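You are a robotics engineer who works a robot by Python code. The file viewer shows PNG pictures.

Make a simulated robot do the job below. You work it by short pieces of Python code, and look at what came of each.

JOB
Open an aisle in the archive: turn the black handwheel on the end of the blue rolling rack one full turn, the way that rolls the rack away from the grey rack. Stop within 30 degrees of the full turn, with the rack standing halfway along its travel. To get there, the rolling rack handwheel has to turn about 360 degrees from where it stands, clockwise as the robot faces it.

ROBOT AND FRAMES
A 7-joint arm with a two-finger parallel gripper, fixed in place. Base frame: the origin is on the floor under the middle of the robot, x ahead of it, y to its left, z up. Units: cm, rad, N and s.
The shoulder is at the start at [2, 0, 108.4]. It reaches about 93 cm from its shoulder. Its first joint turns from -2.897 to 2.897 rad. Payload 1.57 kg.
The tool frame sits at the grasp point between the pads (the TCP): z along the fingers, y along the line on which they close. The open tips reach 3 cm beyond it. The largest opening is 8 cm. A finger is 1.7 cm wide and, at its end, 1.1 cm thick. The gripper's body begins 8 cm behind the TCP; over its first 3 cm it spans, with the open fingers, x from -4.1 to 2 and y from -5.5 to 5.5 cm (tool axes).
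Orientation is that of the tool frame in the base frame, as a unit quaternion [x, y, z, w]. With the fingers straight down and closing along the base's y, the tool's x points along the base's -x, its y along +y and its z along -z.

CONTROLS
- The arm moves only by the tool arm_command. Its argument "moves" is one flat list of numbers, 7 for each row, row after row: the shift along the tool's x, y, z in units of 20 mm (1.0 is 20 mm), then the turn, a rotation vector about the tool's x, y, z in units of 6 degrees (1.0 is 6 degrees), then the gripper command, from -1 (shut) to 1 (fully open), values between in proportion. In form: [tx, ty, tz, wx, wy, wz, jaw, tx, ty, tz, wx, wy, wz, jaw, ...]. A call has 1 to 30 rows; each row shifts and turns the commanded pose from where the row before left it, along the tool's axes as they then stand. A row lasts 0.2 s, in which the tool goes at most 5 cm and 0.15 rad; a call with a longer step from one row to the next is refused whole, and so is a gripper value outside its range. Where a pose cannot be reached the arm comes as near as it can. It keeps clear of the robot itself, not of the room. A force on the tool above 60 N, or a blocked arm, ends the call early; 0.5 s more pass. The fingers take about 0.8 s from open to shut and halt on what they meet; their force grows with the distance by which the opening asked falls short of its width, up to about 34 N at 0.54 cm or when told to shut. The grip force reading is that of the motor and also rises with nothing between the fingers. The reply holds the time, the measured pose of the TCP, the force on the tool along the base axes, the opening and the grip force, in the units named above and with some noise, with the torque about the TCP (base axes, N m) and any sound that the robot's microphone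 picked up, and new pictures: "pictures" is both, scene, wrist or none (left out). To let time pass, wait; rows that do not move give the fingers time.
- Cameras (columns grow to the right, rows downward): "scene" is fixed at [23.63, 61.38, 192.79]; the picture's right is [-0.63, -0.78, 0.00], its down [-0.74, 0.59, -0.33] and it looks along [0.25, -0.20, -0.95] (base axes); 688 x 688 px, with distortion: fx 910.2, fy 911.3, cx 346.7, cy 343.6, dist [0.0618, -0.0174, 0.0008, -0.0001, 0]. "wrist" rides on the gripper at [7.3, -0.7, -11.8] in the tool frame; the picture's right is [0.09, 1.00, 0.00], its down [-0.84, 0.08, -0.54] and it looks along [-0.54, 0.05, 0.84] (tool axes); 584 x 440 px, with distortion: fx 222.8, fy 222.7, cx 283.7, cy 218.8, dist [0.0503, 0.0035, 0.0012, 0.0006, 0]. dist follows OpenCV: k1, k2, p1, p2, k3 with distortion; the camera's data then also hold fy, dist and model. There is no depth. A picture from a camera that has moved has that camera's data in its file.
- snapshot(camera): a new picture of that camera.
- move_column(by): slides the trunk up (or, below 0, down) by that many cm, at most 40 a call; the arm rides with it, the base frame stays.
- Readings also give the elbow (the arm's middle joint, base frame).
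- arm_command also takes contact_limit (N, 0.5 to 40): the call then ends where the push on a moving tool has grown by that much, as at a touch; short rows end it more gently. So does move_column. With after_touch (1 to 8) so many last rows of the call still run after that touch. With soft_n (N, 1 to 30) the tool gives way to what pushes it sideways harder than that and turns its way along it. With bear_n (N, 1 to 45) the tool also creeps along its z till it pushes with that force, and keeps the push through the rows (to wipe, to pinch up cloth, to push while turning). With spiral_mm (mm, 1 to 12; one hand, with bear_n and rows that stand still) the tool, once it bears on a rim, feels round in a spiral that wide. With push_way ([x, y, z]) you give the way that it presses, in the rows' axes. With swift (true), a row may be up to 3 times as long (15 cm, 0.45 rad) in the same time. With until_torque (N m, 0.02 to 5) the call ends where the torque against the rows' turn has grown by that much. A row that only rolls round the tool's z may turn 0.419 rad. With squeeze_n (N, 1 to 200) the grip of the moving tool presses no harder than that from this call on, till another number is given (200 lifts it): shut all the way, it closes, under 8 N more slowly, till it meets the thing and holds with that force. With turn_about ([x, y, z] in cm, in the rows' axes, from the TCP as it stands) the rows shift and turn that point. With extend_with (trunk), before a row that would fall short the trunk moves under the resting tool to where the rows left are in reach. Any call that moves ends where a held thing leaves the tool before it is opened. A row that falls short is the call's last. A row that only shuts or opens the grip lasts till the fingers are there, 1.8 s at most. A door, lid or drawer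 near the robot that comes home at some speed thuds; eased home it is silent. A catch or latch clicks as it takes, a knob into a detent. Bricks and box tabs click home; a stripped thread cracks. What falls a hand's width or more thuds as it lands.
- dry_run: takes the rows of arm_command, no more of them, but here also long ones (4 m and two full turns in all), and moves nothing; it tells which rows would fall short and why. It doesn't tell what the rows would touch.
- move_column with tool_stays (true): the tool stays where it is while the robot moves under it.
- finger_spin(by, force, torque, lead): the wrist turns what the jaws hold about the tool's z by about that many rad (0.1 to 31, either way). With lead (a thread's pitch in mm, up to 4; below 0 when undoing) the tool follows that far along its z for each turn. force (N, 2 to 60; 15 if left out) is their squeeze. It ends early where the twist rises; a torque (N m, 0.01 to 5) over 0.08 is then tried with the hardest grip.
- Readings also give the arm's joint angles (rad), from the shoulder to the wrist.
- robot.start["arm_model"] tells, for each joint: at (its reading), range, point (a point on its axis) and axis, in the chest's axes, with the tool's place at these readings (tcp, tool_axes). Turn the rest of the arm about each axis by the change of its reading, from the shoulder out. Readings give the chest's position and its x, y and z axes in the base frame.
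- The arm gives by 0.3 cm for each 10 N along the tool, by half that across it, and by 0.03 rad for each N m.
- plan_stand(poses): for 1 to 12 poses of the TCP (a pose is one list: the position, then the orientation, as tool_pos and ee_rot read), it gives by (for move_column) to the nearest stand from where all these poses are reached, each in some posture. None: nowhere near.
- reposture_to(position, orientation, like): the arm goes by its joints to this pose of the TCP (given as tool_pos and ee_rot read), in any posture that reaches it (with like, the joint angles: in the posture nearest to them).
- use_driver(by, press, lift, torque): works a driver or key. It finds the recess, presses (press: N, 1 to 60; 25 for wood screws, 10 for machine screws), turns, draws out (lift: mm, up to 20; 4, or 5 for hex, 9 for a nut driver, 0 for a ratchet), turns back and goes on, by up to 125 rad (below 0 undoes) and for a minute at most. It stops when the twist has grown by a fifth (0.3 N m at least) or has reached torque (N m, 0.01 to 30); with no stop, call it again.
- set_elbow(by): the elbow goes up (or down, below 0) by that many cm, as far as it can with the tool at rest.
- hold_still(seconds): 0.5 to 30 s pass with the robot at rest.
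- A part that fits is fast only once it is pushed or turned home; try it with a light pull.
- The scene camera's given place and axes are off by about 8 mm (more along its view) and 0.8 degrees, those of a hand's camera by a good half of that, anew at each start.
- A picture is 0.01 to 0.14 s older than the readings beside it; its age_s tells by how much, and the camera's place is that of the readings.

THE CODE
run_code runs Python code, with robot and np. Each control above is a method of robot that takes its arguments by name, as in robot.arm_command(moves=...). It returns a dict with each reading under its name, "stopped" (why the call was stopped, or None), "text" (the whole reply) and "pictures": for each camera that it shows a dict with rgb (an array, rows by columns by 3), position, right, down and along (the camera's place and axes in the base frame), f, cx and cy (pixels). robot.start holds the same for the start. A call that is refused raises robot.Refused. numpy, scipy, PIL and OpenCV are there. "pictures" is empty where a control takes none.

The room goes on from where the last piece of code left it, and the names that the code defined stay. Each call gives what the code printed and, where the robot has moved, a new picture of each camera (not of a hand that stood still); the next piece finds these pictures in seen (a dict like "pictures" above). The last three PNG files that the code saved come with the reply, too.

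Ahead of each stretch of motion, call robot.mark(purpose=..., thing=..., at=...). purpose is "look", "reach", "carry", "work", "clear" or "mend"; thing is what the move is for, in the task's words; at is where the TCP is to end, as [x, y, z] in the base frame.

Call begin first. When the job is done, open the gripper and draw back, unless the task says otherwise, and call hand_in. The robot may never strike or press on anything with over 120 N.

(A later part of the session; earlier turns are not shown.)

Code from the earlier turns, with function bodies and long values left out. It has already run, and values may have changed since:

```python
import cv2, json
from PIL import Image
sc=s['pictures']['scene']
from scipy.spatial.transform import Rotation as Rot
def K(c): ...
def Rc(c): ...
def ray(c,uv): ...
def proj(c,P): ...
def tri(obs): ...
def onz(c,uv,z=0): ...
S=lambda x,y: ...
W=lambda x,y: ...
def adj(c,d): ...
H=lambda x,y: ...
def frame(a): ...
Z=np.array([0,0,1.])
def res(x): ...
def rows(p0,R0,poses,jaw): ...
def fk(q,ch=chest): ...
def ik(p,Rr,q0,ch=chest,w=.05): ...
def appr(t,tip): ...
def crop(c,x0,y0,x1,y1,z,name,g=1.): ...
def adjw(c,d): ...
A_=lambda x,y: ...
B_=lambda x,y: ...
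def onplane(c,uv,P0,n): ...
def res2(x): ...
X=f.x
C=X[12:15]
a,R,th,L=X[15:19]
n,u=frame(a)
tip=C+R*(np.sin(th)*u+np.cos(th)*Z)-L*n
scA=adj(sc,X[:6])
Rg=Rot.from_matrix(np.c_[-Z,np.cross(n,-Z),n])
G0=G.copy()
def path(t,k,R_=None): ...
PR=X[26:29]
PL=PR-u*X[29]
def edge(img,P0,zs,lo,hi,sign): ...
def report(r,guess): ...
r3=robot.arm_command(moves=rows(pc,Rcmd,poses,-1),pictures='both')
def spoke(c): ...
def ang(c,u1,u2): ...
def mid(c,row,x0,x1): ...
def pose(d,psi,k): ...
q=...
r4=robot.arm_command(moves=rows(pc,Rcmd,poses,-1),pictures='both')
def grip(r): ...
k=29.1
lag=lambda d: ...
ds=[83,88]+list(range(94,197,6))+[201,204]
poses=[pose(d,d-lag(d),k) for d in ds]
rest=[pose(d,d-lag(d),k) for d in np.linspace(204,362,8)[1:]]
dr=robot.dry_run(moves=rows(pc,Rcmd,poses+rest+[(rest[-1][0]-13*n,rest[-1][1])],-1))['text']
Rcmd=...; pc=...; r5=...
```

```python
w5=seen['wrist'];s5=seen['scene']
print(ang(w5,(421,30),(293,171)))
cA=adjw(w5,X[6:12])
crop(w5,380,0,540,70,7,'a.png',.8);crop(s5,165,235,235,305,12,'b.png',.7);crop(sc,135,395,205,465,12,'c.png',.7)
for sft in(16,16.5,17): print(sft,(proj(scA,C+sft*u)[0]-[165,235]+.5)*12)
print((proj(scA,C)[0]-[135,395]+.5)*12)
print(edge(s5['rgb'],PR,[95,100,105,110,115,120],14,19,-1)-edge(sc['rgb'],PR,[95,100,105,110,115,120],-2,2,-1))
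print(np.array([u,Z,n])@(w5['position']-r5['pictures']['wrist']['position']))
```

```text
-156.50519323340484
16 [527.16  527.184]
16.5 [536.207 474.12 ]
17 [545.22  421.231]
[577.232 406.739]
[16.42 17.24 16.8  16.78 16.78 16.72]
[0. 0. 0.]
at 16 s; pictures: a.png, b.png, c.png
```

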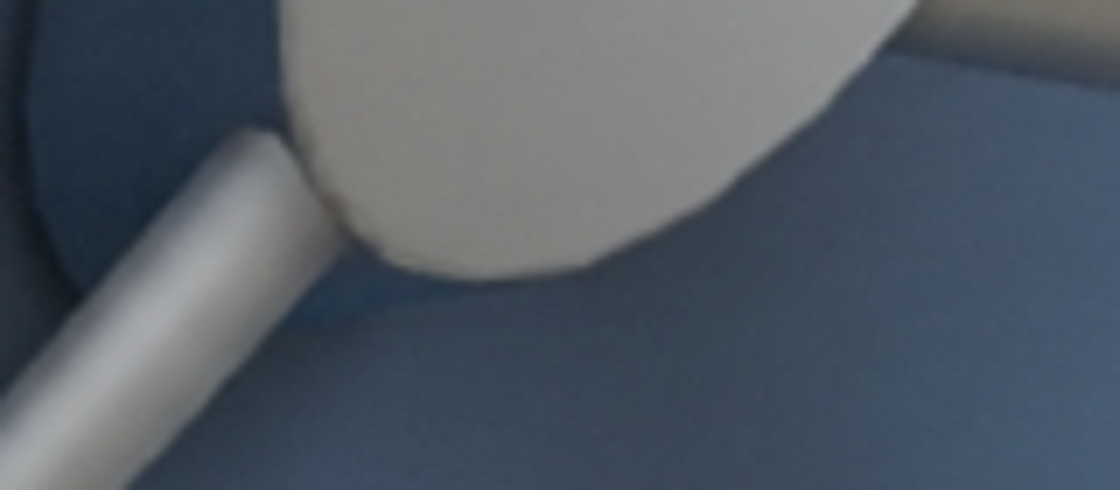

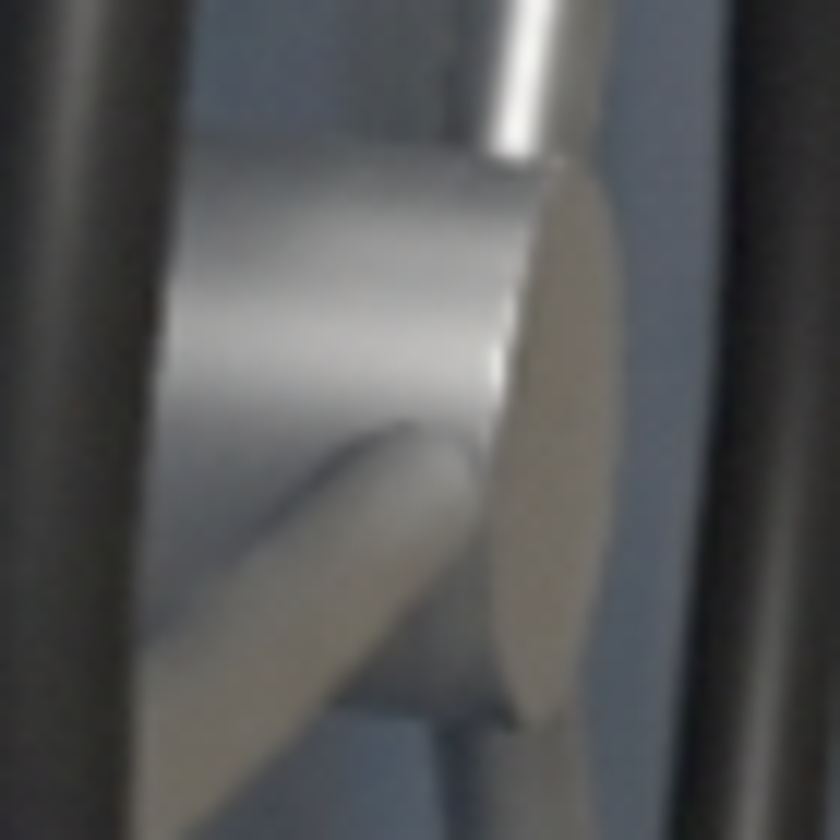

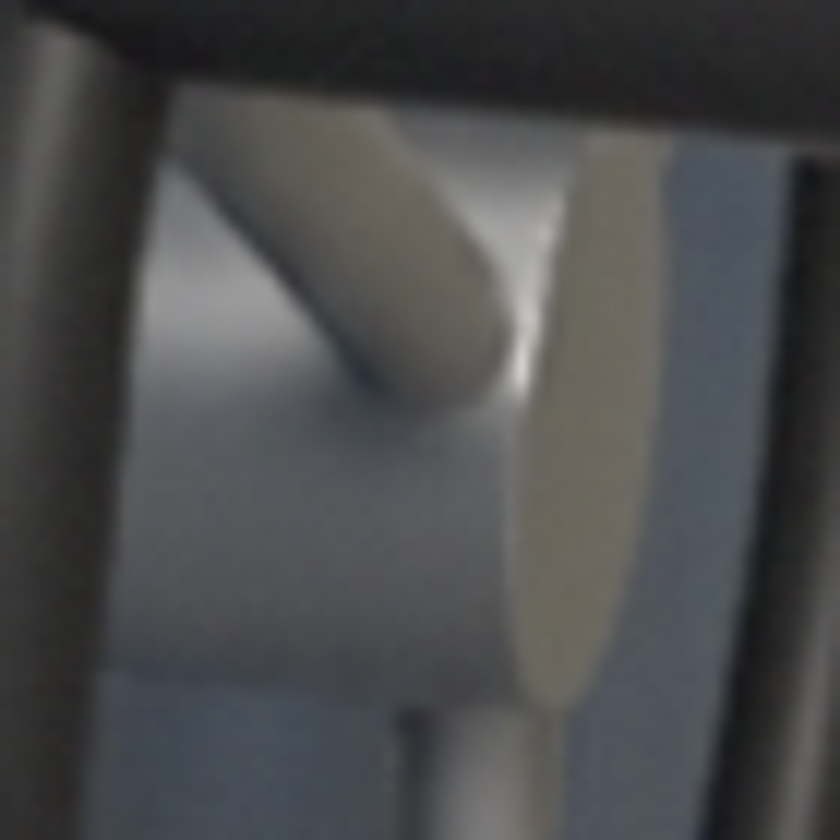

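```python
k=30.0
def pose2(d):
    t=np.radians(d);return (G0-R*Z+15.0*(np.sin(t)*u+np.cos(t)*Z)+u*k*d/360,Rg*Rot.from_rotvec([0,0,np.radians(d-36)]))
ds=[207,212]+list(np.linspace(217.5,349,24))+[354,358,360]
poses=[pose2(d) for d in ds]
dr=robot.dry_run(moves=rows(pc,Rcmd,poses+[(poses[-1][0]-13*n,poses[-1][1])],-1))['text'];print(dr)
if 'every' in dr:
    robot.mark(purpose='work',thing='black handwheel of the blue rolling rack',at=[float(v) for v in poses[-1][0]])
    r6=robot.arm_command(moves=rows(pc,Rcmd,poses,-1),pictures='both');pc,Rcmd=poses[-1];print(r6['text']);report(r6,30);grip(r6)
```

```text
every row is in reach
time_s: 22.3
tool_pos: [68.84, 36.15, 119.89]
ee_rot: [-0.46, 0.538, 0.056, 0.704]
force: [-3.0, 0.8, -1.9]
ft_torque: [0.59, -0.52, -1.17]
grip_width: 2.54
grasp_force: 34.1
joint angles: [0.182, 1.827, 2.239, 1.492, 0.681, -0.682, 2.925]
elbow: [37.06, -3.54, 101.53]
joints allow a turn about the tool's z of: [0.349, -6.283]
trunk travel left (down, up): [-26.4, 21.6]
chest position: [0.06, 0.13, 108.4]
chest axes: [[1.0, 0.0, -0.0004], [0.0, 1.0, -0.0003], [0.0004, 0.0003, 1.0]]
stopped None pos u,z,n [30.176 -0.042 -0.044] cmd [30.     0.102 -0.   ] F [-2.684 -1.9   -1.56 ] Fm [0. 0. 0.] T [ 0.785 -1.17   0.051] 2.54 [0.182, 1.827, 2.239, 1.492, 0.681, -0.682, 2.925]
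rack [28.18 27.84 28.2  28.04 27.88 27.84] [27.64 32.74 32.88 29.2  29.24]
roll [ -0.217   0.07  -35.983]
at 22 s; pictures: scene, wrist, a.png
```

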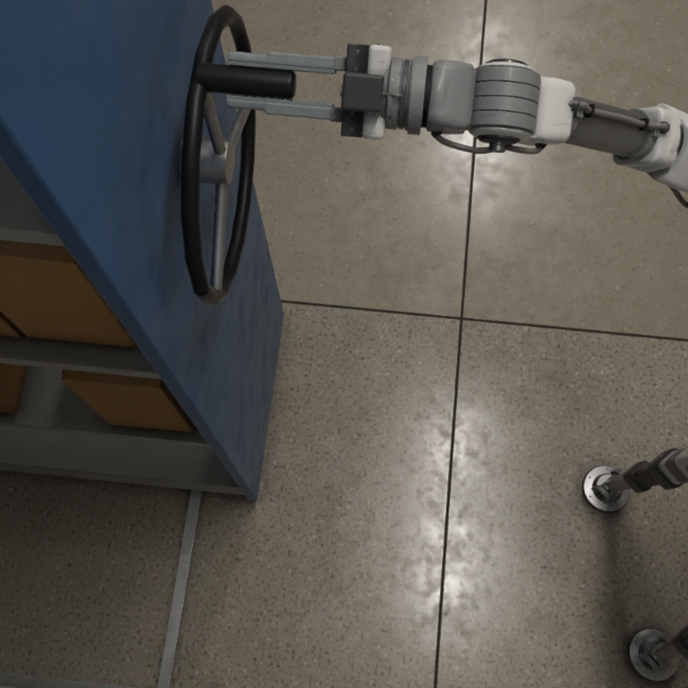

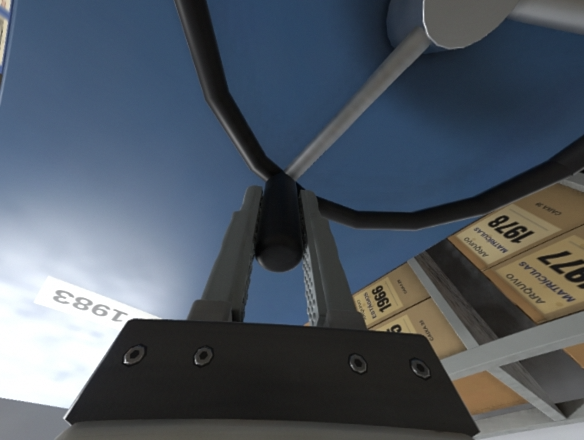

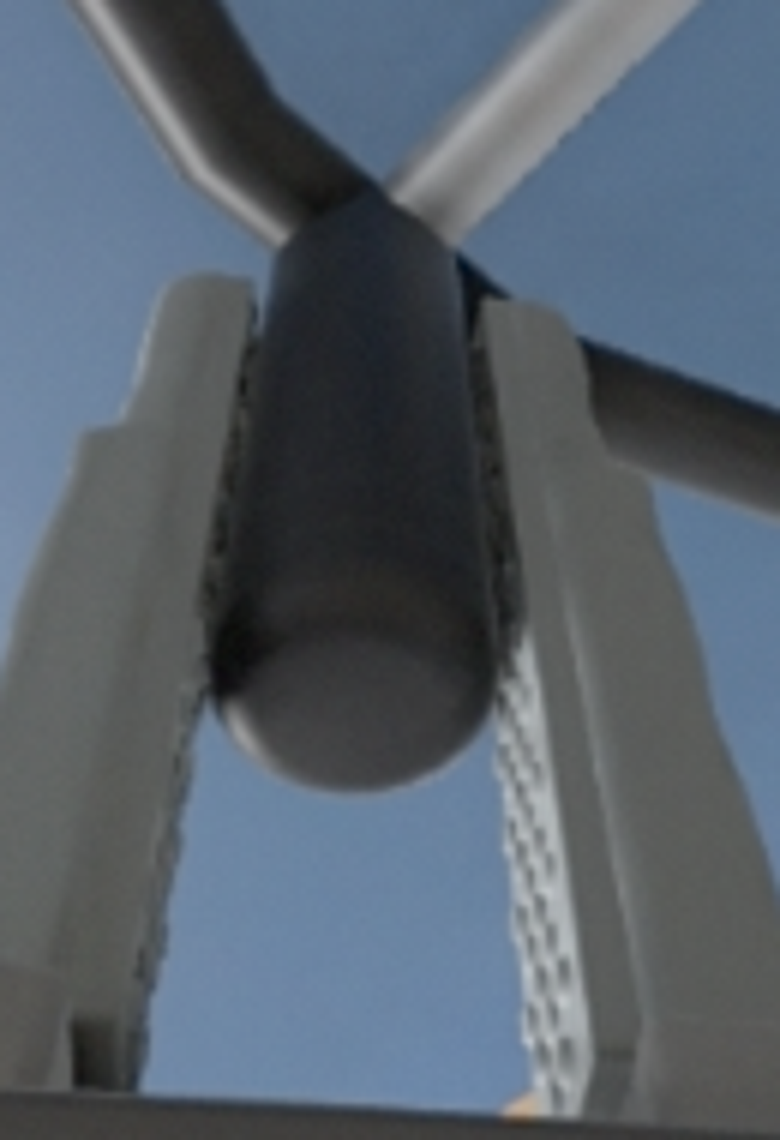

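```python
print('spoke angle',ang(seen['wrist'],(422,38),(293,173)))
poses=[(pc-d*n,Rcmd) for d in(0,1.5,4.5,8,11.5,15,17)]
dr=robot.dry_run(moves=rows(pc,Rcmd,poses,1))['text'];print(dr)
if 'every' in dr:
    robot.mark(purpose='clear',thing='black handwheel of the blue rolling rack',at=[float(v) for v in poses[-1][0]])
    r7=robot.arm_command(moves=rows(pc,Rcmd,poses,1),pictures='both');pc,Rcmd=poses[-1];print(r7['text'])
    for nm,c,cA in(('a.png',r7['pictures']['scene'],scA),('b.png',r7['pictures']['wrist'],adjw(r7['pictures']['wrist'],X[6:12]))):
        im=c['rgb'].copy()
        for uv in proj(cA,np.array([tip+30*u,C+30*u,PL+30*u,PR+30*u])):
            if np.all(np.abs(uv)<2000): cv2.circle(im,tuple(int(round(v)) for v in uv),3,(255,0,0),1)
        Image.fromarray(im).save(nm)
```

```text
spoke angle 0.3890123434194695
every row is in reach
time_s: 25.3
tool_pos: [56.88, 24.07, 120.14]
ee_rot: [-0.458, 0.538, 0.054, 0.705]
force: [0.4, -0.8, 0.2]
ft_torque: [-0.03, -0.02, 0.01]
grip_width: 7.99
grasp_force: 0.1
joint angles: [0.527, 1.976, 2.265, 2.079, 0.73, -0.937, 3.023]
elbow: [32.4, -15.02, 96.68]
joints allow a turn about the tool's z of: [0.0, -6.283]
trunk travel left (down, up): [-26.4, 21.6]
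chest position: [0.03, 0.1, 108.4]
chest axes: [[1.0, 0.0, 0.0], [0.0, 1.0, 0.0], [0.0, 0.0, 1.0]]
at 25 s; pictures: scene, wrist, a.png, b.png
```

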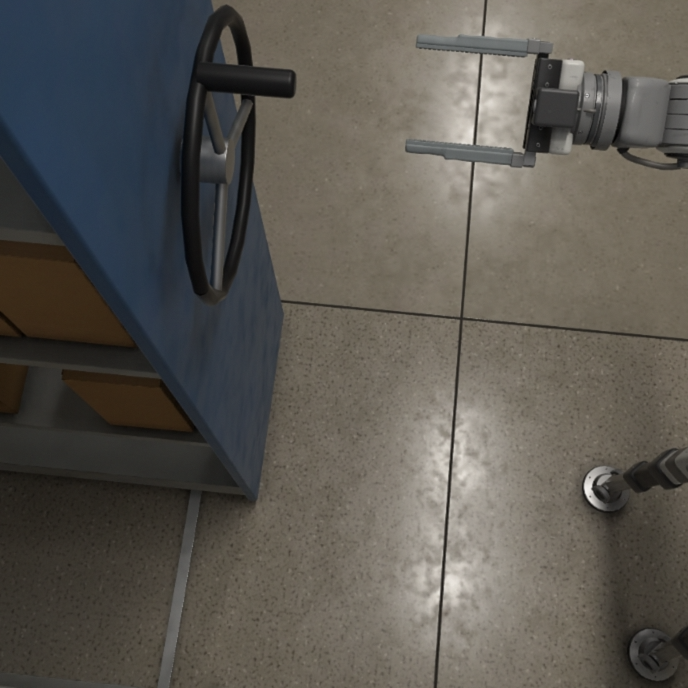

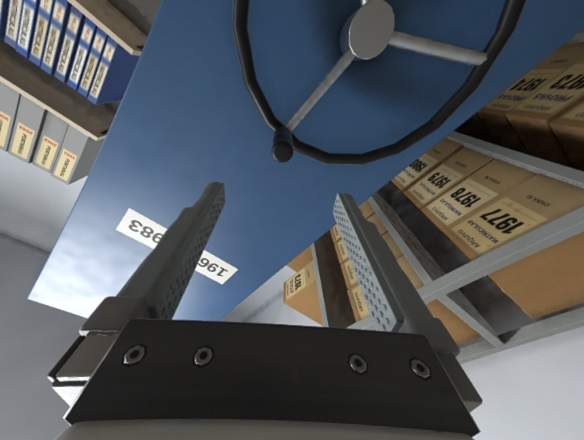

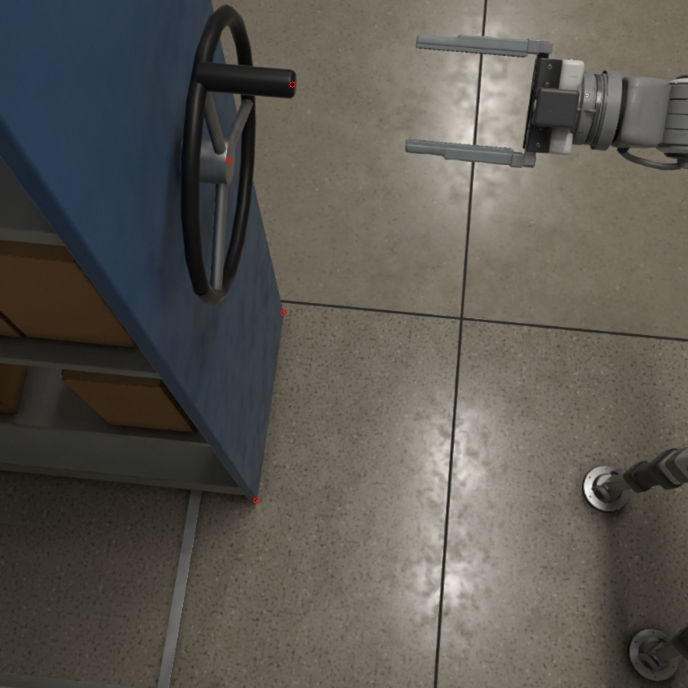

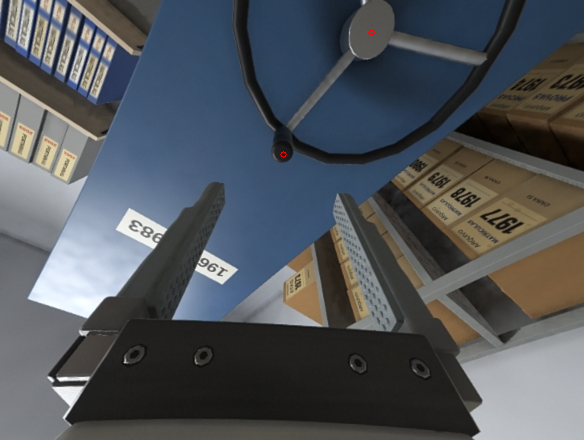

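Request:
hand_in()

```text
Handed in.
```

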